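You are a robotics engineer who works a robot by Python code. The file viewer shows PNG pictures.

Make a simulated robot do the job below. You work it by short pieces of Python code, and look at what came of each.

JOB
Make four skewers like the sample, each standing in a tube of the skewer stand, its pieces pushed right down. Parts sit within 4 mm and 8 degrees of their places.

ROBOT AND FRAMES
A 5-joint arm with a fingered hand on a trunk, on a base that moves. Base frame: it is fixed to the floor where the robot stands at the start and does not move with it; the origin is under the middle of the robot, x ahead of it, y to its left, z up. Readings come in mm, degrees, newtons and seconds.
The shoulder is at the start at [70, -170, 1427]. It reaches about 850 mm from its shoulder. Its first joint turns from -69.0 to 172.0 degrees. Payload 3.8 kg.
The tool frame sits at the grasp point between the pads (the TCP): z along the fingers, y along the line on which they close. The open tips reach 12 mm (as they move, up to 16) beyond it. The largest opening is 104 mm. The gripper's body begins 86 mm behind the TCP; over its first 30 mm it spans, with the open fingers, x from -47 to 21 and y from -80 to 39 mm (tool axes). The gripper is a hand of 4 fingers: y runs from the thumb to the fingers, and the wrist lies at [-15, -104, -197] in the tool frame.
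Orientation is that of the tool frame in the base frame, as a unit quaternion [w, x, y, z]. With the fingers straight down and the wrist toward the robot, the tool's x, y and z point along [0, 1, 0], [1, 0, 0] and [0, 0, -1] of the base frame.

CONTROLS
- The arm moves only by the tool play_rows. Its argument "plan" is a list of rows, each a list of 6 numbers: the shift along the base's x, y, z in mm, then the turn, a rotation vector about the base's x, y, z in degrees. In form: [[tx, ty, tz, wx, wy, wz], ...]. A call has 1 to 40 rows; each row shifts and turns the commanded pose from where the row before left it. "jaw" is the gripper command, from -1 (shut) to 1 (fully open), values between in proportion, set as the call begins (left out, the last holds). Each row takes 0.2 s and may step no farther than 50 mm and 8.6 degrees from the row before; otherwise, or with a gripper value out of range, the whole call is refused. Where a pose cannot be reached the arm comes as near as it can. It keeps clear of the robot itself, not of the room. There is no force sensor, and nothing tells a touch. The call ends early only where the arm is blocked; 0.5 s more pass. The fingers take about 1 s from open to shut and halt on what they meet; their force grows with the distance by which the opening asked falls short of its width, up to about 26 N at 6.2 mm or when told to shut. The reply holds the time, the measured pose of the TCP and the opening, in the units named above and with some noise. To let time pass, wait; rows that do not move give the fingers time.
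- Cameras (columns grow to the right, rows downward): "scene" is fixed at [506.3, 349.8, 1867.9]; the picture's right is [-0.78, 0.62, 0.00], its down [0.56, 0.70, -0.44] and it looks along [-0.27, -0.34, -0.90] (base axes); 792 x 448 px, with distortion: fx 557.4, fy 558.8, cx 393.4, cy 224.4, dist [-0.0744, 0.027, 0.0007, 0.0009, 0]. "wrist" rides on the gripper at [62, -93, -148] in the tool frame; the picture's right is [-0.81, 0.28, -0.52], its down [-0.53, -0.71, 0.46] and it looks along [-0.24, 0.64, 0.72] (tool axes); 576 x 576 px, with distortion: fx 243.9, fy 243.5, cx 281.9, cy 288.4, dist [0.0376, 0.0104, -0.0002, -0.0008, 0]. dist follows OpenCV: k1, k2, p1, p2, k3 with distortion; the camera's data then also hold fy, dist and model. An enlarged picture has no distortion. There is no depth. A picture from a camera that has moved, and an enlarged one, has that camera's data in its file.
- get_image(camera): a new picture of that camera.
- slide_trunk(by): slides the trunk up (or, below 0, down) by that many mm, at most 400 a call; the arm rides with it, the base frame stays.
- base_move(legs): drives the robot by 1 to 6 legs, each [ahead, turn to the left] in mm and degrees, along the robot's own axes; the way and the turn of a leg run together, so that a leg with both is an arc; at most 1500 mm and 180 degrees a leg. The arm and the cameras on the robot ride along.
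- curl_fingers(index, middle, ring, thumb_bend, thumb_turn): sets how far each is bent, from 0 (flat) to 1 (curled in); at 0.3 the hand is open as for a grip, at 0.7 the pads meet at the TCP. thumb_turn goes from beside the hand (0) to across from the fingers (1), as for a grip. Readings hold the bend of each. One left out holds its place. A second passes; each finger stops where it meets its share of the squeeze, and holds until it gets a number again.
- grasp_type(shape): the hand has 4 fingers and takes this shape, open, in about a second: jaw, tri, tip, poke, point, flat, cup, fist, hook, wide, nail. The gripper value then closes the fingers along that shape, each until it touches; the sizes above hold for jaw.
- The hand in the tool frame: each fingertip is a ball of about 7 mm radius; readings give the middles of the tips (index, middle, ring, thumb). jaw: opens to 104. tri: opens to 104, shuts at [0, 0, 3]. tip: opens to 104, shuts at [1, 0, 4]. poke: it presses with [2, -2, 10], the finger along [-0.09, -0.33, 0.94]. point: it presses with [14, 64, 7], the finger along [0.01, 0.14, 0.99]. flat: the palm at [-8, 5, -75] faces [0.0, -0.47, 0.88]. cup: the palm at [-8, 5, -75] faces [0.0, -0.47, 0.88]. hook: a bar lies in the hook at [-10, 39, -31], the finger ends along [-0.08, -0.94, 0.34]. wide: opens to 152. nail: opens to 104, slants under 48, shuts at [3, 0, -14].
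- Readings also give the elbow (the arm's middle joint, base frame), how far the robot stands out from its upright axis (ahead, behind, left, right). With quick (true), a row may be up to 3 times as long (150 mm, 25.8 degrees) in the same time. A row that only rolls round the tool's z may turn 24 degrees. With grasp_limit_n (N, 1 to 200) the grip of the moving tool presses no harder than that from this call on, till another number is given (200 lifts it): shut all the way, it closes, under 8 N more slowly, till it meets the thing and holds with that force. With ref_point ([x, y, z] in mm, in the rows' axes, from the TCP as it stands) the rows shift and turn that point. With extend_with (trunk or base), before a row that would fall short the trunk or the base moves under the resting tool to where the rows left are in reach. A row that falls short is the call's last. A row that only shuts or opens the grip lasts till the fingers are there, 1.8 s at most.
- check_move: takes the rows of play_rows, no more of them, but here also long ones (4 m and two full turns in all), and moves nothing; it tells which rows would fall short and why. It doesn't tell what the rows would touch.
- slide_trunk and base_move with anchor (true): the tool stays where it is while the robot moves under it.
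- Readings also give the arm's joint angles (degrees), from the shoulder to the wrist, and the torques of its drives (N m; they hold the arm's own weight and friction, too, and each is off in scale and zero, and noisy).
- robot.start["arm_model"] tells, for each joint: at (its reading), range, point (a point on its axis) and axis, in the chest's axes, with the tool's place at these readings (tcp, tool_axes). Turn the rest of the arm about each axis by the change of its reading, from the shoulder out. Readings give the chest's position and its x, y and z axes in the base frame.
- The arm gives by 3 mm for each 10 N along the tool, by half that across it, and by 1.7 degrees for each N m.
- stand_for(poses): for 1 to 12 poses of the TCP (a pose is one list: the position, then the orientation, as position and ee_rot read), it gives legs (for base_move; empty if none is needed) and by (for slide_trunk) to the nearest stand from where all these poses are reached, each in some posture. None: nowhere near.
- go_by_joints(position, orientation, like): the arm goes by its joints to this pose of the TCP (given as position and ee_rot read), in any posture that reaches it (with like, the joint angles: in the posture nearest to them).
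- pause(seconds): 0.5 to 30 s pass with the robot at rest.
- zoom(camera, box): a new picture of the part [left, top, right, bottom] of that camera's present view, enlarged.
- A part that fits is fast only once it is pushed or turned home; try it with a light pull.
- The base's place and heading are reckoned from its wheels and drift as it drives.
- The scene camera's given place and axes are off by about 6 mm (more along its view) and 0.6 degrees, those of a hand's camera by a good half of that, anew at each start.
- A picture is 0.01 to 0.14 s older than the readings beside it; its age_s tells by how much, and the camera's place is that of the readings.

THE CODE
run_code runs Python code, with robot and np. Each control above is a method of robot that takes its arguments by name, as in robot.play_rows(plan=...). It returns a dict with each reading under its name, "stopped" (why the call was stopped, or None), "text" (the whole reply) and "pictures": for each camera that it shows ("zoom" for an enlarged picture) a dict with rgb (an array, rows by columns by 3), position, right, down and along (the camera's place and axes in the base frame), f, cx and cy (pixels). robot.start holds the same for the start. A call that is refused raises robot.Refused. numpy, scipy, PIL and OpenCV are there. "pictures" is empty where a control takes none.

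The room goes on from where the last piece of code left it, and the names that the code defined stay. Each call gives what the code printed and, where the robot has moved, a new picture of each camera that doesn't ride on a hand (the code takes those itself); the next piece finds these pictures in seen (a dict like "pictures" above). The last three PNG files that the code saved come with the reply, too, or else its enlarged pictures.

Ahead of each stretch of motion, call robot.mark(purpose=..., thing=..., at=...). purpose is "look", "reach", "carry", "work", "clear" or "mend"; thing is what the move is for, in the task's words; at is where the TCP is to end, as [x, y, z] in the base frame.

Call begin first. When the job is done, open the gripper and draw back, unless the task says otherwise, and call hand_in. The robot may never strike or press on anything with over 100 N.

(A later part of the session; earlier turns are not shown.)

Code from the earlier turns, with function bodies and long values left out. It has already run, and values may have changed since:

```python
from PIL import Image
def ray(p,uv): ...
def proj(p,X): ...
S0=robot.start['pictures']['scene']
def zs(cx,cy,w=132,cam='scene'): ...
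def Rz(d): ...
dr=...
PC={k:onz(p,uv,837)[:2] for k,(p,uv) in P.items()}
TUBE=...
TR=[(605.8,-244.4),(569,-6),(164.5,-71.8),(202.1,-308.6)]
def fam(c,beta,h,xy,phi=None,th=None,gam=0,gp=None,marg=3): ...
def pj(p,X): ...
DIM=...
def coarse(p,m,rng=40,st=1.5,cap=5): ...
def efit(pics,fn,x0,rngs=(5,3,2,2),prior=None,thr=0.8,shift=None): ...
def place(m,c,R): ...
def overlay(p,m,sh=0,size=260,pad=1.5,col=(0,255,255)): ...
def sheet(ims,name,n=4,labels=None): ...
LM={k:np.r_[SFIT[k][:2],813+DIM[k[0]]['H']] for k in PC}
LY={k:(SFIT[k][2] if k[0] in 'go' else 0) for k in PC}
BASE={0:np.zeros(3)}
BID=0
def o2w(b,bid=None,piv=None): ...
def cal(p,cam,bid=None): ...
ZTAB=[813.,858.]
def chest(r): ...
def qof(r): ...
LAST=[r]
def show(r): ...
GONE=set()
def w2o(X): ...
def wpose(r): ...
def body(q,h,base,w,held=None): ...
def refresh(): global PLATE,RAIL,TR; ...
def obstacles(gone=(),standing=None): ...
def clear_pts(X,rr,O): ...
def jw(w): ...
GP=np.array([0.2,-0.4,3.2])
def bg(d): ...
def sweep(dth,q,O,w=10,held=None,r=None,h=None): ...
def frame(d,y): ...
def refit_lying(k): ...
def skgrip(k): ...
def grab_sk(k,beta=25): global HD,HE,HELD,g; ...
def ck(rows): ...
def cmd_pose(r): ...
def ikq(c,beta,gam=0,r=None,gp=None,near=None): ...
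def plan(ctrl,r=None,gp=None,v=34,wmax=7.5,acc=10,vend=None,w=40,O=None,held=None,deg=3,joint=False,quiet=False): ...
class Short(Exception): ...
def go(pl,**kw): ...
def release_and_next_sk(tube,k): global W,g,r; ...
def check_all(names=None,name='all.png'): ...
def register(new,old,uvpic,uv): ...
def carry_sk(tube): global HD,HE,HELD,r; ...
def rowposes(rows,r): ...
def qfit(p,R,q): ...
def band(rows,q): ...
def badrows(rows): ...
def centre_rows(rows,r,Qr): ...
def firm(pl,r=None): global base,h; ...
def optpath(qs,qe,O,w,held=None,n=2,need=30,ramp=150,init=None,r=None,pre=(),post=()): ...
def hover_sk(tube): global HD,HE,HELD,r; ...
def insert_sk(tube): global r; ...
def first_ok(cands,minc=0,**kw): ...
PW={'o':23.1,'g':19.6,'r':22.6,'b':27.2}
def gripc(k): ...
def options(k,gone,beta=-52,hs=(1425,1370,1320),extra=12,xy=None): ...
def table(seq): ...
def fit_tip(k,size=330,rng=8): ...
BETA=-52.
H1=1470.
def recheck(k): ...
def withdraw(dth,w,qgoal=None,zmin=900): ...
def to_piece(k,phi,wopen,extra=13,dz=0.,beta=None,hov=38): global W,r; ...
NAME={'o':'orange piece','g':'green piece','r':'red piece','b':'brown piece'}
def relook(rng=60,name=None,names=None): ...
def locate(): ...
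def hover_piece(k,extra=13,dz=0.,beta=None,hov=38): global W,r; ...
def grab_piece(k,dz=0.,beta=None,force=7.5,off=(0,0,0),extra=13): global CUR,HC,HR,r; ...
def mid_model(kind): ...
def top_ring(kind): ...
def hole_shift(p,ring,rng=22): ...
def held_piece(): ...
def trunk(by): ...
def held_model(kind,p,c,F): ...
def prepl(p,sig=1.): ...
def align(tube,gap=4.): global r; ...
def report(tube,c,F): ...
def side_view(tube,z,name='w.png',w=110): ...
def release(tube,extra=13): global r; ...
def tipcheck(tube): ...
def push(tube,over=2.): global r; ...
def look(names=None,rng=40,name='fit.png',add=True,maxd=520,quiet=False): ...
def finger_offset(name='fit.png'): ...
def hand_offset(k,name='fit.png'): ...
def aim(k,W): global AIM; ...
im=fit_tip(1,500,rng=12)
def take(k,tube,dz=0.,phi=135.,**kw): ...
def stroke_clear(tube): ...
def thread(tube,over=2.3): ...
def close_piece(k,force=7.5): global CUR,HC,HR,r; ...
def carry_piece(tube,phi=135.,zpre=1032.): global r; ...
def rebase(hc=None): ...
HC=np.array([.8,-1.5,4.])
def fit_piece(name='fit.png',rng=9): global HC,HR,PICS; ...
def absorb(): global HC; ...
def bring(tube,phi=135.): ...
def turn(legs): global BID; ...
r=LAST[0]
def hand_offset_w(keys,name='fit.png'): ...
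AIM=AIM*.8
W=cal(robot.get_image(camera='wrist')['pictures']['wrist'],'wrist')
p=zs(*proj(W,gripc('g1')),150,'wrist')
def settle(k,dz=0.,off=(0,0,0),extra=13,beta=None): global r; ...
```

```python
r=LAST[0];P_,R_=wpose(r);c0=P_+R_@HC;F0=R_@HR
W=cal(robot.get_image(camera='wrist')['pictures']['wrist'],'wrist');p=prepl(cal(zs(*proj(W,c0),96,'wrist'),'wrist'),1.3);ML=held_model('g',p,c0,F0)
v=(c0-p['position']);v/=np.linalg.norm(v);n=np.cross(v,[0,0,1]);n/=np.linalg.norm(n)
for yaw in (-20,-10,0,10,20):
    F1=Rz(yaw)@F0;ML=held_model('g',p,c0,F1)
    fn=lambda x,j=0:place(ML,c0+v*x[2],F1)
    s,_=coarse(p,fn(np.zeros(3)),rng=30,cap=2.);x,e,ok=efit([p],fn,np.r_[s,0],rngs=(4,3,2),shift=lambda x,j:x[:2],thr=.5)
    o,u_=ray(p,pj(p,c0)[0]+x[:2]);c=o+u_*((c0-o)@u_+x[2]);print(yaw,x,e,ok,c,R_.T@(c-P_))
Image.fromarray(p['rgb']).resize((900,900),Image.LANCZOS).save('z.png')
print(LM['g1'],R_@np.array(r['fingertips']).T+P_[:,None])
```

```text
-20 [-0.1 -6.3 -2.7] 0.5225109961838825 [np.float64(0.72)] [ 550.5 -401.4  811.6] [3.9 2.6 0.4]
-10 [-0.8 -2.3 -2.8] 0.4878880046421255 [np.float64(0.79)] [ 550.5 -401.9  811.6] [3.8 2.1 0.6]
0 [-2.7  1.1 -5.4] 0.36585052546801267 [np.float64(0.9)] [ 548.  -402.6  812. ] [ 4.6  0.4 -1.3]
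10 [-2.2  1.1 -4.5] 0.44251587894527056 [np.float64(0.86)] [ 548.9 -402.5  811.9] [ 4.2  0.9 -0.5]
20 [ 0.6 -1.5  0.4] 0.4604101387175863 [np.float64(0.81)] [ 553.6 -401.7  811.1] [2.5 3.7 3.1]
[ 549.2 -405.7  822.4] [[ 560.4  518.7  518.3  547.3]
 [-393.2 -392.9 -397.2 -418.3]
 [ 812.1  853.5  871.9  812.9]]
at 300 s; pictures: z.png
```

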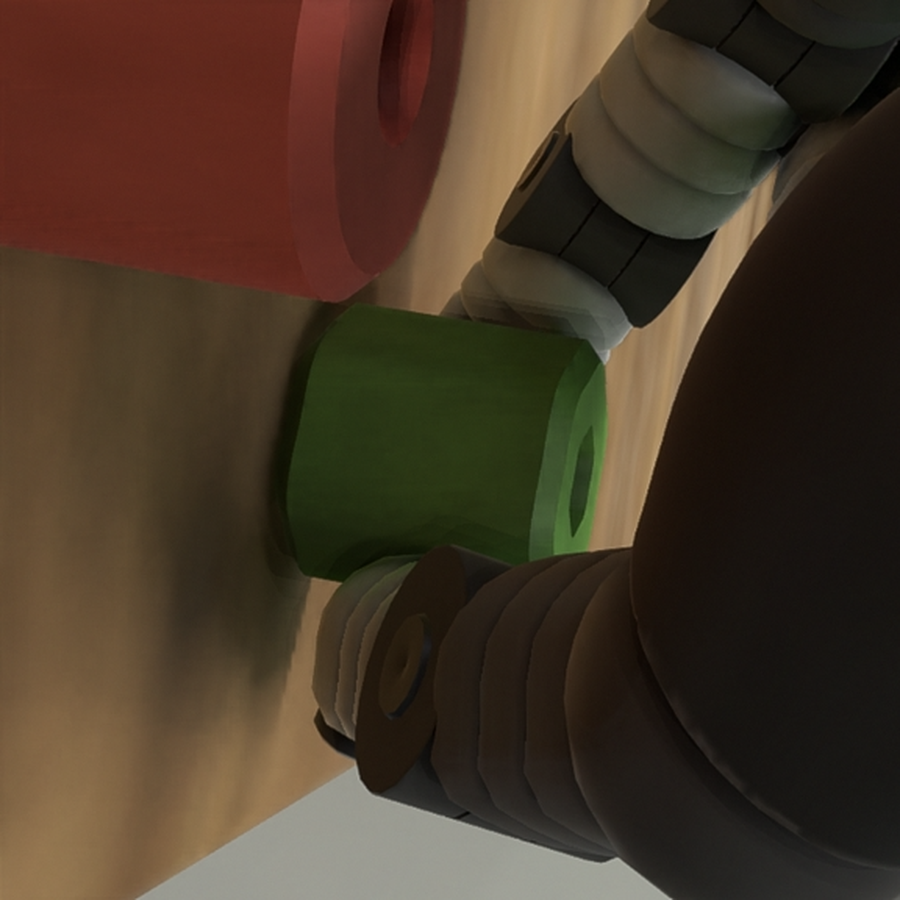

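```python
robot.mark(purpose='mend',thing=NAME['g'],at=[float(v) for v in LAST[0]['position']])
r=show(robot.play_rows(plan=[[0,0,0,0,0,0]],jaw=jw(33)));GONE.discard('g1')
AIM=hand_offset_w(['g2','r1','b1'],'fit0.png')
def piece_w(k,off,name='fit.png',yaws=(-16,-8,0,8,16)):
    "a piece that stands on the table, from the hand camera; off: true hand minus reading"
    W=cal(robot.get_image(camera='wrist')['pictures']['wrist'],'wrist');kind=k[0];c0=np.r_[LM[k][:2],LM[k][2]-DIM[kind]['H']/2]-off
    p=prepl(cal(zs(*proj(W,c0),96,'wrist'),'wrist'),1.3);v=(c0-p['position']);v/=np.linalg.norm(v);best=None
    for yaw in (yaws if DIM[kind]['n'] else (0,)):
        F1=Rz(LY[k]+yaw);ML=held_model(kind,p,c0,F1);fn=lambda x,j=0:place(ML,c0+v*x[2],F1)
        s,_=coarse(p,fn(np.zeros(3)),rng=36,cap=2.);x,e,ok=efit([p],fn,np.r_[s,0],rngs=(4,3,2,2),shift=lambda x,j:x[:2],thr=.5)
        o,u_=ray(p,pj(p,c0)[0]+x[:2]);c=o+u_*((c0-o)@u_+x[2]);cz=o+u_*(c0[2]-o[2])/u_[2];print(yaw,round(e,2),ok,'by size',c+off,'by table',cz+off)
        if best is None or ok[0]/e>best[0]:best=(ok[0]/e,c+off,cz+off,yaw,overlay(p,fn(x),x[:2],size=600,pad=2.4))
    sheet([best[4]],name,1);return best[1:4]
print(piece_w('g1',AIM))
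P_,R_=wpose(r);f=np.array(r['fingertips']);print('pinch',P_+R_@(f[0]+f[3])/2+AIM,f)
```

```text
t 301.6 stop None tcp [ 551.1 -409.2  814.8] ang [ 62.9 -52.4  -1.1] w 33.1 q [-22.5  50.8  60.3  19.5  -9.8] chest [-48.4 -23.   26.6] 1340.4 tq [1.73, 12.28, 1.98, 0.4, 0.17]
g2 dist 200 [ 0.6 -0.9  0. ] [np.float64(0.78)]
r1 dist 107 [ 0.4 -1.6 -0.1] [np.float64(0.94)]
b1 dist 125 [ 0.6 -1.1 -0.5] [np.float64(0.68)]
hand offset [-0.3 -1.6  0.2] [('g2', 0.1), ('r1', 0.2), ('b1', 0.4)]
-16 0.41 [np.float64(0.87)] by size [ 546.3 -404.9  812. ] by table [ 547.4 -404.8  811.7]
-8 0.25 [np.float64(0.91)] by size [ 543.3 -404.7  812.5] by table [ 546.6 -404.4  811.7]
0 0.24 [np.float64(0.97)] by size [ 545.6 -404.6  812.1] by table [ 547.2 -404.4  811.7]
8 0.25 [np.float64(0.97)] by size [ 545.9 -404.6  812.1] by table [ 547.3 -404.4  811.7]
16 0.38 [np.float64(0.9)] by size [ 543.7 -404.8  812.5] by table [ 546.7 -404.6  811.7]
(array([ 545.6, -404.6,  812.1]), array([ 547.2, -404.4,  811.7]), 0)
pinch [ 553.1 -408.   812.6] [[  0.3  23.1   4.3]
 [ -9.2  -3.3 -48. ]
 [-24.7  -7.8 -56. ]
 [  0.1 -24.4   3. ]]
at 302 s; pictures: scene, fit0.png, fit.png
```

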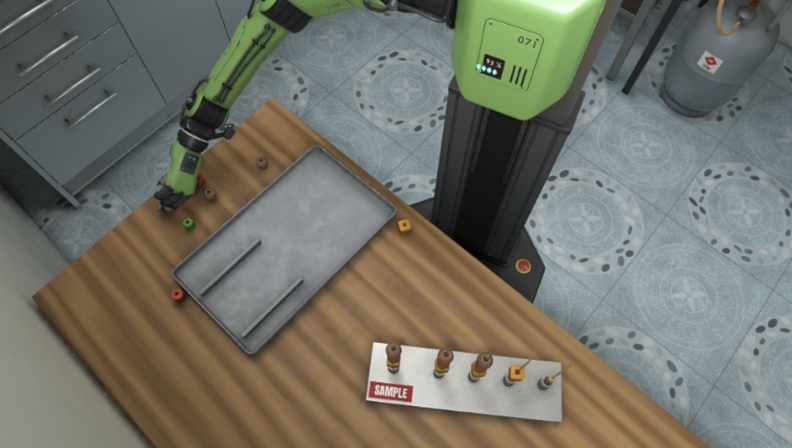

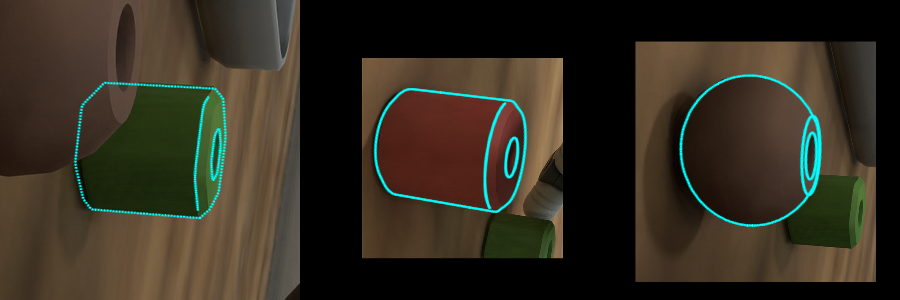

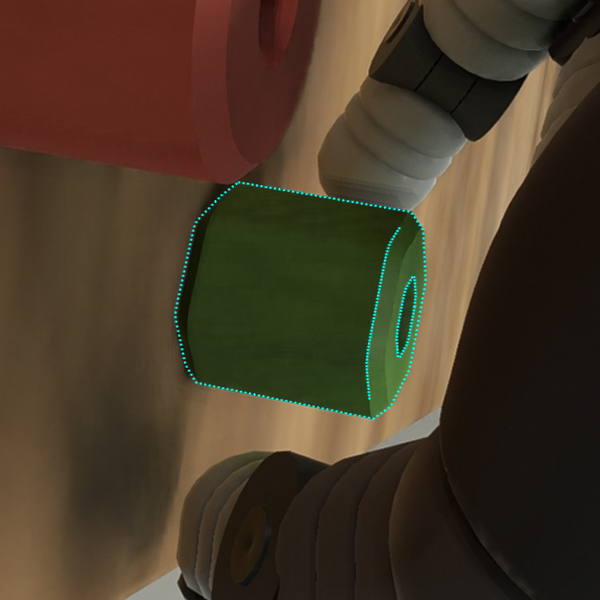

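```python
LM['g1'][:2]=[546.3,-404.5];PC['g1']=LM['g1'][:2].copy();LY['g1']=2.
g=gripc('g1')+[0,0,.5]-AIM
pl=plan([np.r_[g,-52.]],O=obstacles(['g1']),w=33,v=8,acc=5,vend=5)
print(np.array(pl['rows']))
assert pl['ok']
robot.mark(purpose='mend',thing=NAME['g'],at=[float(v) for v in pl['p']])
r=go(pl);P_,R_=wpose(r);f=np.array(r['fingertips']);d=P_+R_@(f[0]+f[3])/2-g;print('off',d)
A2=hand_offset_w(['g1','g2','r1','b1'],'fit0.png');print('true off',d+A2-AIM)
```

```text
rows 3 ikerr 0.00 jmarg 42 end q [-24.1  51.4  62.3  18.9  -9.9] ang [ 65.1 -52.    0. ] clear (12.5, 'r1', 5, 80, 4.1) [15, 15, 15, 14, 14, 14, 13, 13, 13, 13, 12] robust 2 | every row is in reach
[[-1.6  0.8  0.1 -0.1  0.2  0.3]
 [-3.4  1.7 -0.1 -0.2  0.4  0.6]
 [-1.5  0.7 -0.  -0.1  0.2  0.3]]
t 302.8 stop None tcp [ 544.4 -408.1  813.6] ang [ 65.4 -52.    0.6] w 33.2 q [-24.2  51.4  62.   18.9 -10.1] chest [-48.3 -23.   26.6] 1340.4 tq [1.95, 11.61, 1.84, 0.41, 0.18]
   miss [-0.14 -2.04 -1.19] [-0.31  0.2  -0.02]
off [ 0.1 -2.4 -1.5]
g1 dist 188 [ 0.2 -1.6  0.1] [np.float64(0.97)]
g2 dist 206 [ 0.7 -0.9  0.3] [np.float64(0.84)]
r1 dist 113 [ 0.4 -1.4  0.2] [np.float64(0.96)]
b1 dist 130 [ 0.6 -1.  -0.2] [np.float64(0.68)]
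hand offset [-0.2 -1.6  0.2] [('g1', 0.1), ('g2', 0.3), ('r1', 0.2), ('b1', 0.1)]
true off [ 0.2 -2.4 -1.4]
at 303 s; pictures: scene, fit0.png
```

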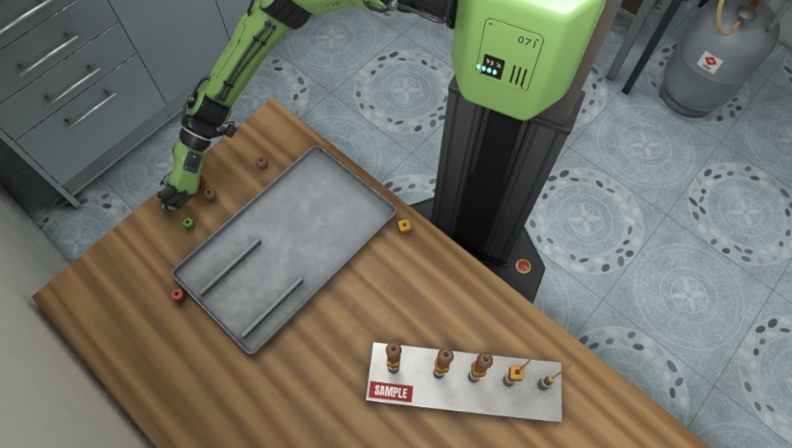

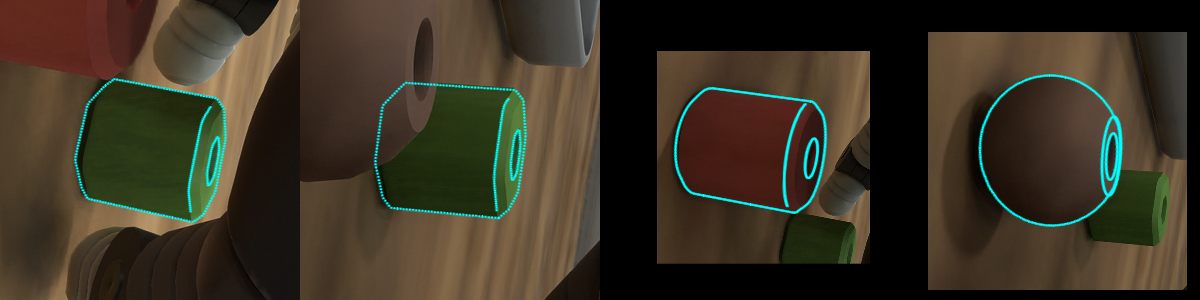

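```python
robot.mark(purpose='reach',thing=NAME['g'],at=[float(v) for v in LAST[0]['position']])
close_piece('g1',7.5);b,g=bg(HR[:,2]);print(b,g,HC-GP,LAST[0]['gripper_width'])
assert abs(b+52)<7 and abs(g)<12 and np.linalg.norm(HC-GP)<5 and LAST[0]['gripper_width']>17
d,b=bring(3)
```

```text
t 304.5 stop None tcp [ 544.4 -408.   813.6] ang [ 65.4 -52.    0.6] w 15.6 q [-24.2  51.3  62.   18.9 -10.1] chest [-48.4 -23.   26.6] 1340.4 tq [1.37, 12.16, 1.98, 0.4, 0.16]
[[-0.5, 13.6, 3.9], [-8.3, -2.8, -52.4], [-24.4, -6.3, -61.0], [-0.3, -16.7, 3.2]]
gripped: gap 16.0 tilts [-0.3 -0.1] in hand [ 0.1 -0.3  3. ] [np.float64(0.86)]
-51.950565596065005 0.5958077220074331 [-0.1  0.1 -0.2] 15.6
Traceback (most recent call last):
  File "code120", line 3, in <module>
    assert abs(b+52)<7 and abs(g)<12 and np.linalg.norm(HC-GP)<5 and LAST[0]['gripper_width']>17
           ^^^^^^^^^^^^^^^^^^^^^^^^^^^^^^^^^^^^^^^^^^^^^^^^^^^^^^^^^^^^^^^^^^^^^^^^^^^^^^^^^^^^^
AssertionError
at 304 s; pictures: scene, fit0.png
```

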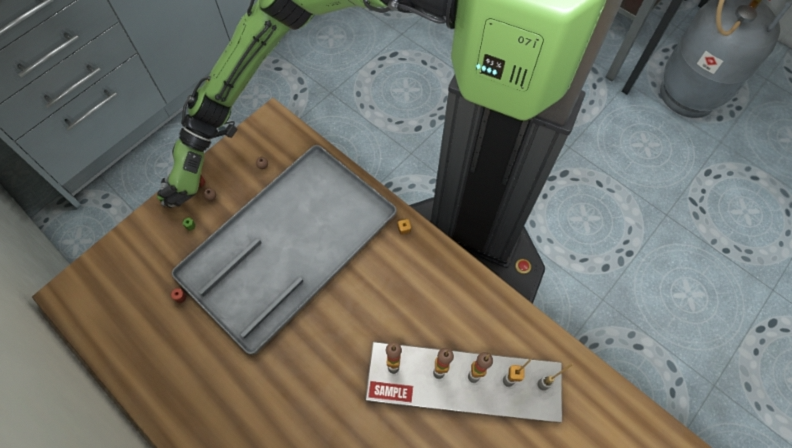

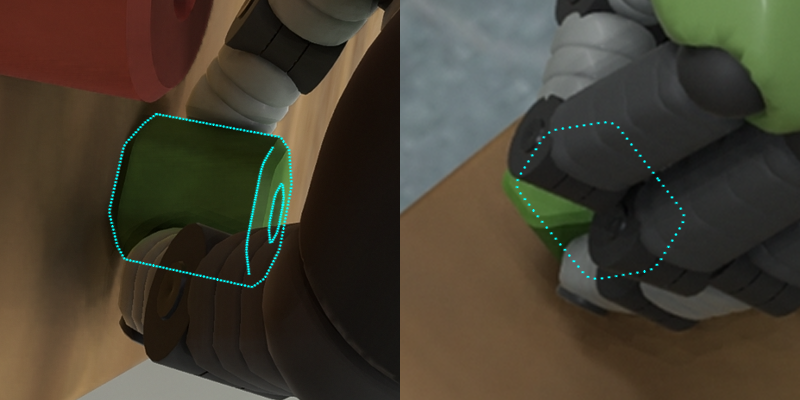

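```python
d,b=bring(3)
```

```text
tip 3 [228.8 340.8 999.3] lean [-0.2  0.4] 17.7
piece yaw in the hand -4
heading 88.44 [-35.8  23.7 123.8 -27.2 -43. ]
t 306.5 stop None tcp [ 544.6 -407.4  943.8] ang [ 65.4 -52.    0.6] w 15.6 q [-24.3  51.4  62.2  18.8 -10. ] chest [-46.9 -22.5  26.6] 1470.9 tq [1.23, 12.48, 2.21, 0.3, 0.2]
rows 15 ikerr 0.00 jmarg 17 end q [-36.5  25.6 126.9 -29.5 -41.5] ang [ 77.3 -52.    0.6] clear (88.6, 'g2', 30, 19, 109.4) [121, 102, 89, 92, 99, 107, 114, 131, 155, 179, 201] robust 2 | every row is in reach
sweep (21.9, 'rod3', 30, 62)
t 310.2 stop None tcp [ 400.   -95.8 1032.8] ang [ 76.6 -51.9   0.2] w 16.0 q [-36.   25.1 126.9 -29.9 -41.7] chest [-47.1 -22.   26.6] 1470.9 tq [-0.63, 4.08, 5.7, 0.76, 0.19]
   miss [ 0.67  2.08 -1.13] [ 0.23  0.04 -0.26]
t 313.3 stop None tcp [ 220.8  345.8 1033.2] ang [139.6 -52.1   0.6] w 14.3 q [-35.9  24.7 126.7 -29.9 -42.1] chest [-47.7 -20.6  89.6] 1469.4 tq [-1.28, 3.85, 5.97, 0.76, 0.19]
[[-0.1, 13.2, 3.8], [-7.8, -2.3, -58.8], [-24.9, -3.6, -66.2], [-0.4, -16.3, 2.7]]
rebase [1.7 2.5] 0.7
piece [ 220.6  352.9 1031.2] tilt [-0.7 -0.4] yaw 76 in hand [ 0.2 -0.2  3. ] [-51.3   0.1] 0.4 [79. 97.] hole 0.69 side view differs by 4.9 mm
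absorbed [-4.2  1.2  1.5] in hand [-0.9 -4.1  4.4]
   middle off the tip [-8.2 12.1] bottom [-8.1 12.2 20.9]
rows 4 ikerr 0.00 jmarg 17 end q [-38.1  27.2 123.9 -25.  -39.7] ang [140.7 -51.3   0.1] clear (15.1, 'rod3', 3, 80, 206.0) [29, 27, 25, 24, 22, 21, 20, 19, 18, 16, 15] robust 2 | every row is in reach
t 315.0 stop None tcp [ 229.2  332.2 1016.6] ang [140.6 -51.4   0. ] w 14.4 q [-38.3  27.3 123.7 -24.4 -39.8] chest [-47.7 -20.7  89.6] 1469.4 tq [-1.26, 4.26, 5.88, 0.66, 0.16]
   miss [ 0.21 -1.33 -0.06] [ 0.12 -0.03  0.24]
[[-0.1, 13.2, 3.8], [-7.8, -2.3, -58.8], [-24.9, -3.6, -66.2], [0.7, -16.3, 2.8]]
piece [ 228.   340.6 1013.8] tilt [ 0.8 -0.6] yaw 75 in hand [-0.5 -2.6  5.1] [-51.4   1.6] 0.31 [68. 98.] hole 0.71 side view differs by 1.0 mm
   middle off the tip [-0.8 -0.2] bottom [-1.  -0.1  3.5]
at 315 s; pictures: scene, fit1.png, fit.png
```

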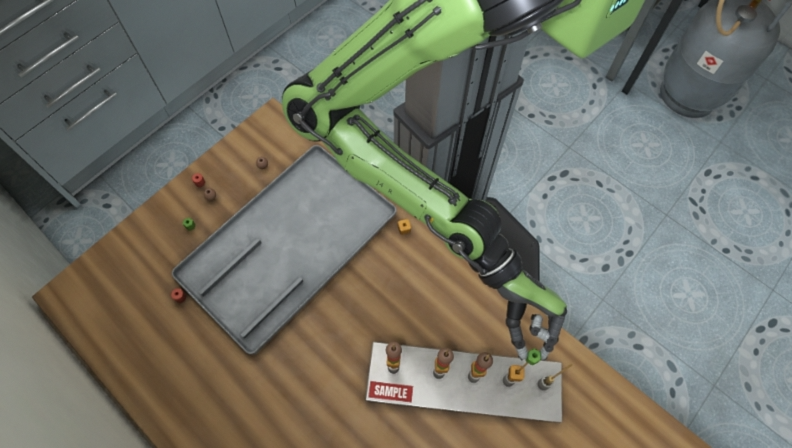

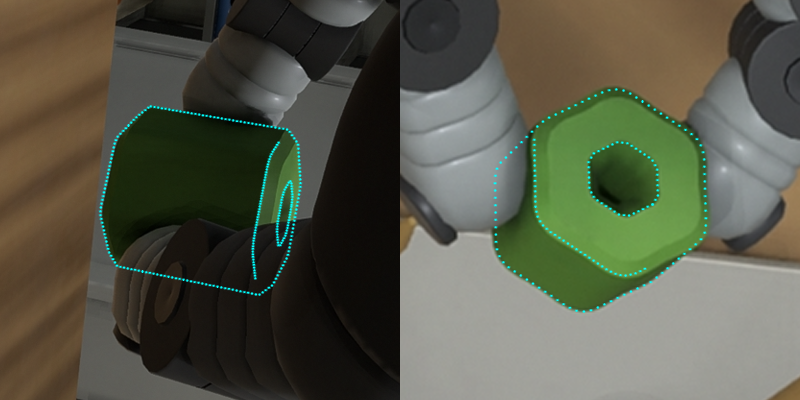

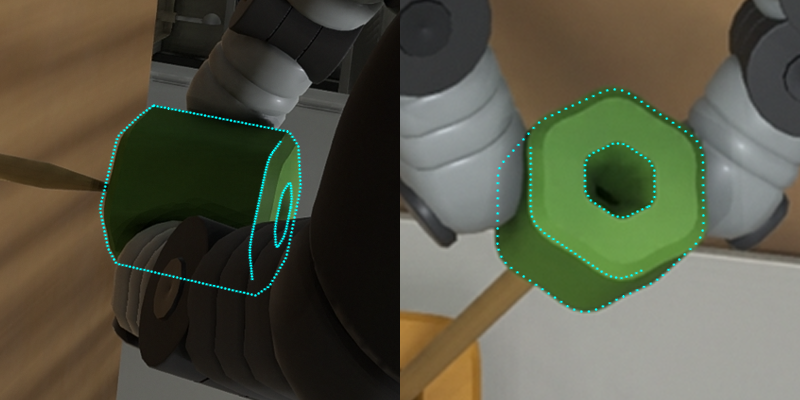

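```python
c=thread(3)
```

```text
off 0.8 room (13.6, 'stack2', 4, 0)
t 316.8 stop None tcp [228.6 332.9 911.7] ang [140.3 -51.2  -0.2] w 15.1 q [-38.2  27.4 124.1 -24.8 -39.3] chest [-47.  -20.6  89.6] 1363.4 tq [-2.42, 3.21, 4.44, 0.32, 0.19]
[[-0.1, 13.2, 3.8], [-7.8, -2.3, -58.8], [-24.9, -3.6, -66.2], [0.6, -16.3, 3.4]]
piece [227.5 341.2 909.3] tilt [-1.2  0.2] yaw 75 in hand [-0.9 -2.8  4.8] [-50.5  -1.9] 0.33 [78. 94.] hole 0.58 side view differs by 1.3 mm
at 317 s; pictures: scene, fit.png, w.png
```

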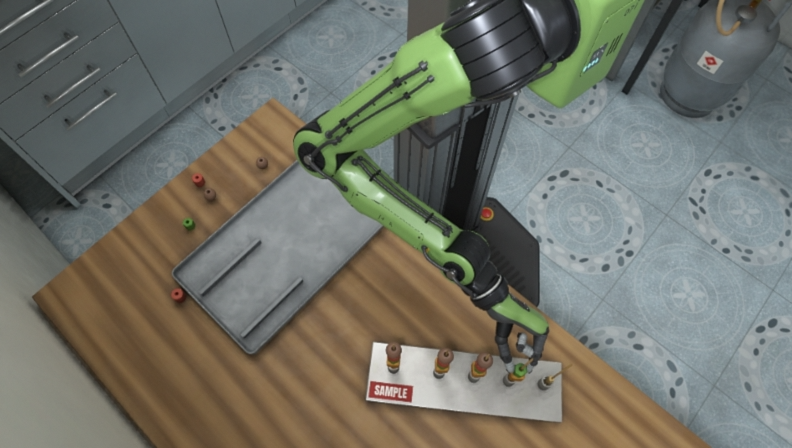

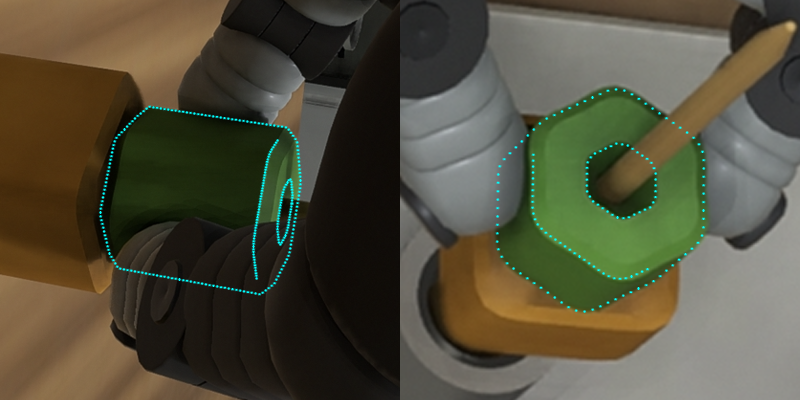

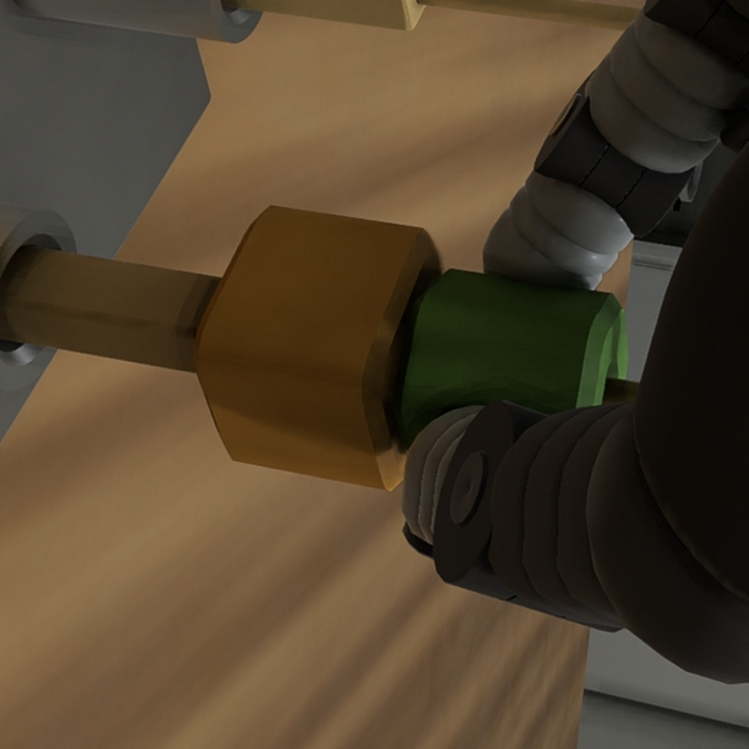

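```python
def opt2(k,h,phis,betas,dzs,extra,gams=(0,),gone=(),xy=None):
    base,_=chest(LAST[0]);xy=xy or base[:2];O=obstacles(gone=list(gone)+[k]);A,t_=o2w(BASE[BID]);out=[]
    for beta in betas:
      for gam in gams:
        for dz in dzs:
            for ph in phis:
                for ph_,th,q in fam(w2o(gripc(k)+[0,0,dz]),beta,h,xy,phi=ph-BASE[BID][2],marg=6,gam=gam):
                    if q[1]<0 or q[2]<25 or th>110 or th<-15:continue
                    X,rr,ID=body(q,h,(xy[0],xy[1],th),round(PW[k[0]]+extra));a,b=clear_pts(X@A.T+t_,rr,O);out.append((round(float(b[0]),1),b[1],int(ID[b[2]]),'tab %.1f'%a[0],beta,gam,dz,round(float(ph)),round(float(th)),q))
    return out
for o in opt2('r2',1363,range(70,125,5),(-52,-45),(0,3),10): print(o)
p=zs(*proj(S0,LM['r2']-[0,0,10]),66);Image.fromarray(p['rgb']).save('z.png')
```

```text
(-4.0, 'rim', 3, 'tab 5.5', -52, 0, 0, 70, 39, array([-14.6,  42.2,  66.5,   2.6, -16.5]))
(-3.0, 'rim', 3, 'tab 5.5', -52, 0, 0, 75, 42, array([-18.1,  45.1,  63.8,   9.3, -14.2]))
(-2.4, 'rim', 3, 'tab 5.5', -52, 0, 0, 80, 45, array([-20.9,  47.2,  60.3,  16.5, -12.8]))
(-1.2, 'rim', 3, 'tab 5.5', -52, 0, 0, 85, 47, array([-23.1,  48.9,  55.8,  24.2, -12.1]))
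(0.1, 'rim', 3, 'tab 5.5', -52, 0, 0, 90, 50, array([-24.9,  49.9,  50. ,  32.6, -11.9]))
(1.1, 'rim', 3, 'tab 5.5', -52, 0, 0, 95, 53, array([-25.9,  50.3,  41.9,  42.4, -12.2]))
(1.0, 'rail', 1, 'tab 5.5', -52, 0, 0, 100, 60, array([-24.8,  49.1,  25.4,  57.3, -12.8]))
(-1.8, 'rim', 3, 'tab 8.5', -52, 0, 3, 70, 39, array([-14.9,  42.5,  67.3,   2. , -16.2]))
(-0.6, 'rim', 3, 'tab 8.5', -52, 0, 3, 75, 42, array([-18.4,  45.4,  64.7,   8.7, -13.9]))
(0.4, 'rim', 3, 'tab 8.5', -52, 0, 3, 80, 44, array([-21.2,  47.6,  61.3,  15.9, -12.6]))
(1.3, 'rim', 3, 'tab 8.5', -52, 0, 3, 85, 47, array([-23.4,  49.2,  56.9,  23.5, -11.9]))
(2.5, 'rim', 3, 'tab 8.5', -52, 0, 3, 90, 50, array([-25.2,  50.3,  51.3,  31.9, -11.7]))
(3.8, 'rim', 3, 'tab 8.5', -52, 0, 3, 95, 53, array([-26.3,  50.7,  43.6,  41.4, -12. ]))
(3.3, 'rim', 1, 'tab 8.5', -52, 0, 3, 100, 58, array([-26. ,  49.9,  30. ,  54.4, -12.6]))
(-3.3, 'rim', 3, 'tab 5.5', -45, 0, 0, 70, 45, array([-22.2,  48.8,  66.9,   2.9,  -1.4]))
(-1.8, 'rim', 3, 'tab 5.5', -45, 0, 0, 75, 47, array([-24.8,  50.6,  63.8,   9.9,  -0.8]))
(-1.1, 'rim', 3, 'tab 5.5', -45, 0, 0, 80, 49, array([-27. ,  51.9,  60. ,  17.2,  -0.8]))
(0.1, 'rim', 3, 'tab 5.5', -45, 0, 0, 85, 51, array([-28.8,  52.8,  55.2,  24.9,  -1.2]))
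(1.8, 'rim', 3, 'tab 5.5', -45, 0, 0, 90, 54, array([-30.1,  53.1,  49. ,  33.5,  -1.9]))
(3.1, 'rim', 3, 'tab 5.5', -45, 0, 0, 95, 58, array([-30.8,  52.7,  40.3,  43.5,  -3. ]))
(-1.0, 'rim', 3, 'tab 8.5', -45, 0, 3, 70, 45, array([-22.5,  49.2,  67.7,   2.4,  -1. ]))
(0.1, 'rim', 3, 'tab 8.5', -45, 0, 3, 75, 47, array([-25.1,  51. ,  64.7,   9.3,  -0.5]))
(1.6, 'rim', 3, 'tab 8.5', -45, 0, 3, 80, 48, array([-27.3,  52.3,  61. ,  16.6,  -0.5]))
(2.6, 'rim', 3, 'tab 8.5', -45, 0, 3, 85, 51, array([-29.1,  53.2,  56.3,  24.3,  -0.9]))
(3.9, 'rim', 3, 'tab 8.5', -45, 0, 3, 90, 53, array([-30.4,  53.6,  50.4,  32.7,  -1.7]))
(5.6, 'rim', 3, 'tab 8.5', -45, 0, 3, 95, 57, array([-31.2,  53.3,  42.1,  42.4,  -2.8]))
at 317 s; pictures: z.png
```

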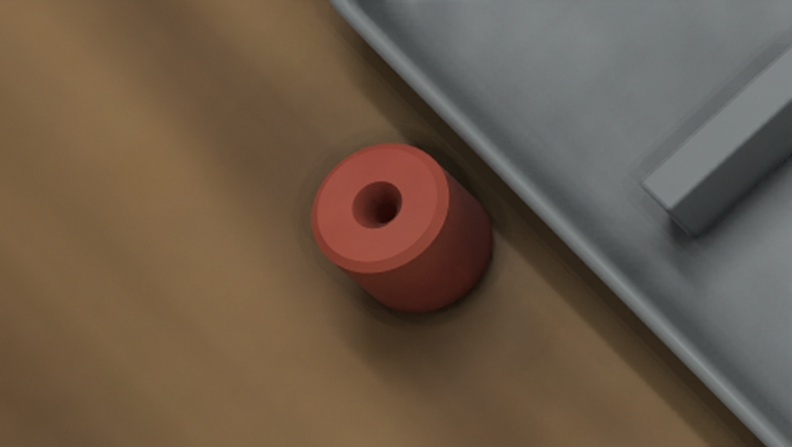

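```python
for o in opt2('r2',1318,range(85,125,5),(-52,-48),(3,4.5),10): print(o)
base,h=chest(LAST[0])
for b_ in (-52,-48,-46):
    for tube in (3,4):
        for ph in (130,135,140,145):
            print(b_,tube,ph,fam(w2o([*TUBE[tube],1016]),b_,H1,base[:2],phi=ph-BASE[BID][2]))
```

```text
(1.2, 'rim', 3, 'tab 8.5', -52, 0, 3, 85, 43, array([-27. ,  55.1,  70.3,  15.3,  -7.7]))
(2.5, 'rim', 3, 'tab 8.5', -52, 0, 3, 90, 44, array([-28.9,  56.6,  66.2,  22.8,  -7.8]))
(3.8, 'rim', 3, 'tab 8.5', -52, 0, 3, 95, 47, array([-30.5,  57.6,  61.3,  30.7,  -8.2]))
(3.3, 'rim', 1, 'tab 8.5', -52, 0, 3, 100, 49, array([-31.9,  58. ,  55.2,  39.2,  -9. ]))
(1.7, 'rail', 1, 'tab 8.5', -52, 0, 3, 105, 53, array([-32.8,  57.8,  47.3,  48.7, -10. ]))
(0.5, 'rail', 1, 'tab 8.5', -52, 0, 3, 110, 58, array([-32.8,  56.2,  34.4,  61.3, -11.5]))
(2.6, 'rim', 3, 'tab 10.0', -52, 0, 4.5, 85, 43, array([-27.1,  55.3,  70.7,  15. ,  -7.6]))
(3.7, 'rim', 3, 'tab 10.0', -52, 0, 4.5, 90, 44, array([-29. ,  56.8,  66.6,  22.5,  -7.6]))
(5.2, 'rim', 3, 'tab 10.0', -52, 0, 4.5, 95, 46, array([-30.6,  57.8,  61.7,  30.4,  -8.1]))
(4.5, 'rim', 1, 'tab 10.0', -52, 0, 4.5, 100, 49, array([-32. ,  58.3,  55.7,  38.9,  -8.8]))
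(3.1, 'rail', 1, 'tab 10.0', -52, 0, 4.5, 105, 52, array([-33. ,  58.1,  48. ,  48.3,  -9.9]))
(1.6, 'rail', 1, 'tab 10.0', -52, 0, 4.5, 110, 57, array([-33. ,  56.6,  35.7,  60.5, -11.3]))
(2.0, 'rim', 3, 'tab 8.5', -48, 0, 3, 85, 44, array([-30.1,  58.1,  70.2,  15.6,  -1.3]))
(3.3, 'rim', 3, 'tab 8.5', -48, 0, 3, 90, 46, array([-31.8,  59.1,  66. ,  23. ,  -1.9]))
(4.9, 'rim', 3, 'tab 8.5', -48, 0, 3, 95, 48, array([-33.3,  59.8,  61. ,  30.9,  -2.8]))
(4.3, 'rim', 1, 'tab 8.5', -48, 0, 3, 100, 51, array([-34.5,  60. ,  55. ,  39.3,  -4. ]))
(2.9, 'rim', 1, 'tab 8.5', -48, 0, 3, 105, 54, array([-35.4,  59.4,  47.1,  48.8,  -5.5]))
(1.9, 'rail', 1, 'tab 8.5', -48, 0, 3, 110, 60, array([-35.3,  57.1,  33.7,  61.6,  -7.3]))
(3.3, 'rim', 3, 'tab 10.0', -48, 0, 4.5, 85, 44, array([-30.2,  58.3,  70.5,  15.4,  -1.1]))
(4.5, 'rim', 3, 'tab 10.0', -48, 0, 4.5, 90, 46, array([-31.9,  59.4,  66.4,  22.8,  -1.7]))
(6.0, 'rim', 3, 'tab 10.0', -48, 0, 4.5, 95, 48, array([-33.4,  60.1,  61.5,  30.6,  -2.7]))
(5.5, 'rim', 1, 'tab 10.0', -48, 0, 4.5, 100, 50, array([-34.6,  60.2,  55.5,  39. ,  -3.9]))
(4.3, 'rim', 1, 'tab 10.0', -48, 0, 4.5, 105, 54, array([-35.6,  59.7,  47.8,  48.4,  -5.3]))
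(3.0, 'rail', 1, 'tab 10.0', -48, 0, 4.5, 110, 59, array([-35.6,  57.6,  35.1,  60.7,  -7.2]))
-52 3 130 [(np.float64(129.72), np.float64(83.04), array([-31.2,  11.6, 123.8, -32.1, -53.4]))]
-52 3 135 [(np.float64(134.72), np.float64(86.34), array([-34.6,  19.5, 124.1, -28.6, -46.4]))]
-52 3 140 [(np.float64(139.72), np.float64(88.75), array([-37.8,  26.5, 123.8, -24.6, -40.9]))]
-52 3 145 [(np.float64(144.72), np.float64(90.51), array([-40.6,  32.7, 123. , -20.1, -36.7]))]
-52 4 130 [(np.float64(129.72), np.float64(83.18), array([-23.6,  -2.3, 120.4, -36.2, -67.2]))]
-52 4 135 [(np.float64(134.72), np.float64(88.78), array([-27.4,   8. , 122.3, -34.4, -56.6]))]
-52 4 140 [(np.float64(139.72), np.float64(92.84), array([-31.2,  16.9, 123. , -31.2, -48.2]))]
-52 4 145 [(np.float64(144.72), np.float64(95.74), array([-34.7,  24.4, 123. , -27.3, -41.8]))]
-48 3 130 [(np.float64(129.72), np.float64(85.27), array([-31.9,  16.4, 125.5, -36. , -45. ]))]
-48 3 135 [(np.float64(134.72), np.float64(88.35), array([-35.6,  24.4, 125.6, -32. , -38.2]))]
-48 3 140 [(np.float64(139.72), np.float64(90.48), array([-38.9,  31.2, 125.1, -27.5, -33.1]))]
-48 3 145 [(np.float64(144.72), np.float64(91.98), array([-41.7,  37.1, 124.2, -22.8, -29.3]))]
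-48 4 130 [(np.float64(129.72), np.float64(85.51), array([-23.6,   2.2, 122.4, -41.2, -59.2]))]
-48 4 135 [(np.float64(134.72), np.float64(91.29), array([-28.1,  13.1, 124.1, -38.4, -47.8]))]
-48 4 140 [(np.float64(139.72), np.float64(95.13), array([-32.3,  22. , 124.6, -34.6, -39.5]))]
-48 4 145 [(np.float64(144.72), np.float64(97.71), array([-36. ,  29.3, 124.3, -30.2, -33.6]))]
-46 3 130 [(np.float64(129.72), np.float64(86.56), array([-32.5,  19.3, 126.3, -37.6, -40.3]))]
-46 3 135 [(np.float64(134.72), np.float64(89.44), array([-36.3,  27.1, 126.2, -33.3, -33.7]))]
-46 3 140 [(np.float64(139.72), np.float64(91.39), array([-39.6,  33.7, 125.7, -28.7, -28.9]))]
-46 3 145 [(np.float64(144.72), np.float64(92.74), array([-42.4,  39.5, 124.7, -23.8, -25.4]))]
-46 4 130 [(np.float64(129.72), np.float64(87.11), array([-23.9,   5.1, 123.4, -43.3, -54.2]))]
-46 4 135 [(np.float64(134.72), np.float64(92.79), array([-28.7,  16.2, 124.9, -40.1, -42.7]))]
-46 4 140 [(np.float64(139.72), np.float64(96.4), array([-33.1,  24.9, 125.3, -35.9, -34.7]))]
-46 4 145 [(np.float64(144.72), np.float64(98.76), array([-36.8,  32.1, 124.9, -31.3, -29.1]))]
at 317 s; pictures: none, as the robot has not moved
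```

```python
def to_piece2(k,phi,wopen,extra=13,dz=0.,beta=None,hov=45):
    "as to_piece, but the hover already has the grip's posture: the trunk does the last way down"
    global r
    beta=beta or BETA;r=LAST[0];base,h=chest(r);g=gripc(k)+[0,0,dz]
    F=[f for f in fam(w2o(g+[0,0,hov]),beta,h,base[:2],phi=phi-BASE[BID][2]) if f[2][1]>-3];print(F);dth=F[0][1]-base[2]
    pl=withdraw(dth,wopen,F[0][2]);robot.mark(purpose='clear',thing='skewer',at=[float(v) for v in pl['p']]);r=go(pl)
    assert sweep(dth,qof(r),obstacles(),w=wopen)[0]>22
    robot.mark(purpose='reach',thing=NAME[k[0]],at=[float(v) for v in w2o(g)])
    r=turn([[0,round(dth,1)]]);relook()
    hover2(k,extra,dz,beta,hov)
def hover2(k,extra=13,dz=0.,beta=None,hov=45):
    global r,W
    beta=beta or BETA;r=LAST[0];g=gripc(k)+[0,0,dz];w=round(PW[k[0]]+extra);O=obstacles()
    qe,e=ikq(g+[0,0,hov],beta);assert e<.3
    pl=plan([{'q':qe}],O=O,w=w,joint=True,vend=6)
    if pl['cl'][0]<min(28,pl['prof'][-1]-1):pl=plan(optpath(qof(r),qe,O,w,n=2,need=40,ramp=150)+[{'q':qe}],O=O,w=w,joint=True,vend=6)
    pl=firm(pl);assert pl['cl'][0]>min(18,pl['prof'][-1]-2)
    r=go(pl,jaw=jw(w));print(r['fingertips']);W,o=relook(30,'look.png')
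w=release(3)
to_piece2('r2',97,w,extra=11,dz=4.5,beta=-49,hov=45)
aim('r2',W)
```

```text
t 318.2 stop None tcp [228.5 332.7 909. ] ang [140.3 -51.1  -0.1] w 32.5 q [-38.3  27.4 123.9 -24.7 -39.3] chest [-46.8 -20.3  89.6] 1363.4 tq [-1.11, 4.02, 5.83, 0.69, 0.15]
[(np.float64(96.72), np.float64(48.51), array([-33.2,  59.6,  59.3,  33.9,  -4.5]))]
withdraw -4 390 900 [-50.9  31.2 124.2 -10.3 -42.8] sweep (32.8, 'stack2', 3, -1) (-0.8, 'stack3', 3, 0, 91.5) [-1, 1, 5, 9, 14, 17, 20, 24, 25, 28, 34] 1
   centred [ 0.  -0.1 -0.2 -0.4] half width [0.7 0.6 0.6]
t 319.9 stop None tcp [212.1 265.6 902.9] ang [149.9 -51.9  -0.2] w 32.4 q [-51.1  31.9 124.4 -10.4 -42.3] chest [-46.7 -20.3  89.6] 1363.4 tq [-3.8, 3.94, 5.25, 0.81, 0.18]
   miss [-0.56 -2.01  0.77] [-0.05  0.2   0.29]
t 322.0 stop None tcp [335.5  36.4 903. ] ang [111.2 -51.8  -0.1] w 32.4 q [-51.2  32.  124.4 -10.2 -42.3] chest [-47.  -20.7  50.6] 1363.4 tq [-3.05, 3.03, 5.53, 0.6, 0.14]
seen []
rows 17 ikerr 0.00 jmarg 15 end q [-34.3  59.7  54.7  40.4  -5.5] ang [101.2 -49.    0. ] clear (-10.2, 'rail', 0, 47, 6.8) [94, 63, 35, 15, -1, 1, -8, 17, 1, 16, 33] robust 0 | every row is in reach
rows 17 ikerr 0.00 jmarg 15 end q [-34.3  59.7  54.7  40.4  -5.5] ang [101.2 -49.    0. ] clear (32.8, 'r2', 3, 79, 54.8) [94, 79, 66, 55, 51, 50, 51, 52, 55, 43, 33] robust 0 | every row is in reach
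   centred [ 0.   0.4  0.2  0.2  0.4 -0.2 -1.2 -1.2] half width [0.6 0.7 0.8 1.  1.3 1.5 1.5]
t 325.9 stop None tcp [ 624.9 -191.5  862.6] ang [101.9 -48.5   0.7] w 33.1 q [-35.2  59.8  56.2  39.3  -5.8] chest [-46.6 -20.5  50.7] 1363.9 tq [-0.47, 12.08, 0.67, 0.31, 0.14]
   miss [-4.98  2.31 -2.99] [-0.55  0.4   0.5 ]
time: 325.9
position: [624.9, -191.5, 862.6]
ee_rot: [0.409, -0.092, 0.907, 0.037]
gripper_width: 33.1
shape: tip
bend: [0.56, 0.93, 0.95, 0.56, 1.0]
fingertips: [[0.3, 24.2, 3.6], [-9.0, -3.9, -46.7], [-25.3, -7.0, -55.7], [-0.2, -25.1, 2.7]]
joint angles: [-35.2, 59.8, 0.0, 56.2, 0.0, 39.3, -5.8]
joint torques: [-0.47, 12.08, 0.06, 0.67, 0.03, 0.31, 0.14]
elbow: [309.6, -317.3, 1209.4]
joints allow a turn about the tool's z of: [0.0, 0.0]
trunk travel left (down, up): [-816.0, 124.0]
robot x, y, heading: [-46.5, -19.9, 50.7]
stands out: [322.0, 272.0, 309.0, 677.0]
chest position: [-46.6, -20.5, 1363.9]
chest axes: [[0.634, 0.7733, 0.0], [-0.7733, 0.634, 0.0004], [0.0003, -0.0002, 1.0]]
Traceback (most recent call last):
  File "code125", line 20, in <module>
    to_piece2('r2',97,w,extra=11,dz=4.5,beta=-49,hov=45)
    ~~~~~~~~~^^^^^^^^^^^^^^^^^^^^^^^^^^^^^^^^^^^^^^^^^^^
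  File "code125", line 10, in to_piece2
    hover2(k,extra,dz,beta,hov)
    ~~~~~~^^^^^^^^^^^^^^^^^^^^^
  File "code125", line 18, in hover2
    r=go(pl,jaw=jw(w));print(r['fingertips']);W,o=relook(30,'look.png')
  File "code49", line 54, in go
    if np.linalg.norm(p-pl['p'])>6 or r['stopped']: print(r['text']);raise Short()
                                                                     ^^^^^^^^^^^^^
Short
at 326 s; pictures: scene
```

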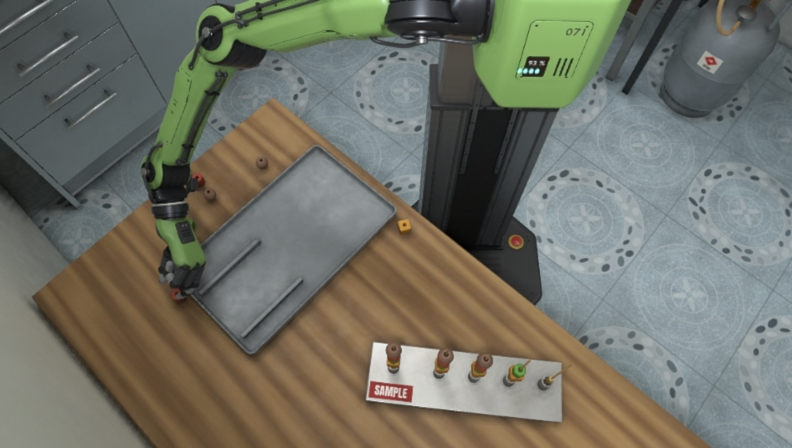

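```python
W,o=relook(30,'look.png')
AIM=hand_offset_w(['r2','g2'],'fit0.png')
W=cal(robot.get_image(camera='wrist')['pictures']['wrist'],'wrist')
p=cal(zs(*proj(W,LM['r2']-[0,0,5]),200,'wrist'),'wrist');im=Image.fromarray(p['rgb']).resize((864,864),Image.LANCZOS);dr=ImageDraw.Draw(im);s=864/p['rgb'].shape[1]
for a,b,z in [(TR[0],TR[1],ZTAB[0]+14),(*RAIL[1],ZTAB[0]+20)]:
    for t in np.linspace(0,1,60):
        u=pj(p,np.r_[a+(b-a)*t,z]-AIM)[0]*s;dr.ellipse([u[0]-1.5,u[1]-1.5,u[0]+1.5,u[1]+1.5],fill=(0,255,255))
im.save('z.png')
P_,R_=wpose(LAST[0]);f=np.array(LAST[0]['fingertips']);print('pinch',P_+R_@(f[0]+f[3])/2+AIM,gripc('r2'))
```

```text
seen [('r2', False)]
r2 dist 209 [0.4 1.1 1.8] [np.float64(0.62)]
numpy/_core/fromnumeric.py:3860: RuntimeWarning: Mean of empty slice.
  return _methods._mean(a, axis=axis, dtype=dtype,
numpy/_core/_methods.py:144: RuntimeWarning: invalid value encountered in scalar divide
  ret = ret.dtype.type(ret / rcount)
g2 dist 111 [ 1.3 -0.3  0.6] [np.float64(0.0)]
hand offset [1.4 1.9 1. ] [('r2', 0.0)]
Traceback (most recent call last):
  File "code126", line 4, in <module>
    p=cal(zs(*proj(W,LM['r2']-[0,0,5]),200,'wrist'),'wrist');im=Image.fromarray(p['rgb']).resize((864,864),Image.LANCZOS);dr=ImageDraw.Draw(im);s=864/p['rgb'].shape[1]
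                                                                                                                             ^^^^^^^^^
NameError: name 'ImageDraw' is not defined
at 326 s; pictures: look.png, fit0.png
```

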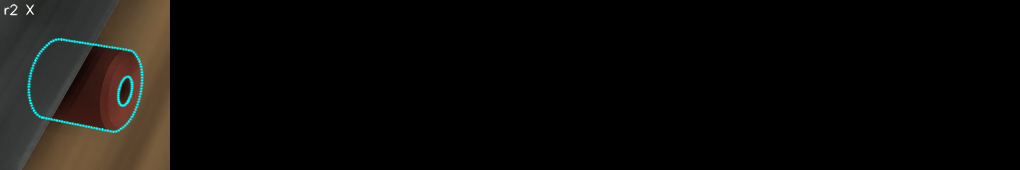

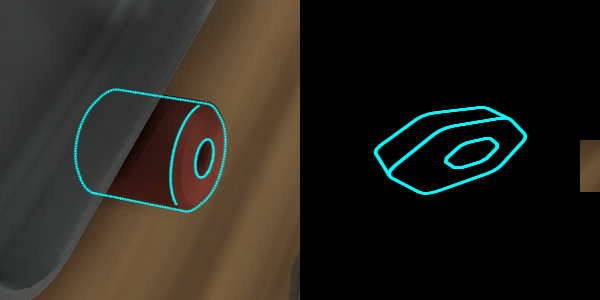

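```python
from PIL import ImageDraw
AIM=hand_offset('r2')
W=cal(robot.get_image(camera='wrist')['pictures']['wrist'],'wrist')
p=cal(zs(*proj(W,LM['r2']-[0,0,5]),240,'wrist'),'wrist');im=Image.fromarray(p['rgb']).resize((864,864),Image.LANCZOS);dr=ImageDraw.Draw(im);s=864/p['rgb'].shape[1]
for a,b,z in [(TR[0],TR[1],ZTAB[0]+14),(*RAIL[1],ZTAB[0]+20)]:
    for t in np.linspace(0,1,60):
        u=pj(p,np.r_[a+(b-a)*t,z]-AIM)[0]*s;dr.ellipse([u[0]-1.5,u[1]-1.5,u[0]+1.5,u[1]+1.5],fill=(0,255,255))
im.save('z.png')
P_,R_=wpose(LAST[0]);f=np.array(LAST[0]['fingertips']);print('pinch',P_+R_@(f[0]+f[3])/2+AIM,gripc('r2'))
p=cal(zs(*proj(S0,LM['r2']+[0,0,20]),110),'scene');Image.fromarray(p['rgb']).save('z2.png')
```

```text
fingers off the readings [ 2.5 -0.3 -0.4] 0.22 [np.float64(1.0)]
hand offset [1.4 1.4 1.3] wrist res 0.4 scene res 1.3 [np.float64(0.63)]
pinch [ 626.5 -183.1  861.8] [ 630.  -186.8  813.8]
at 326 s; pictures: fit.png, z.png, z2.png
```

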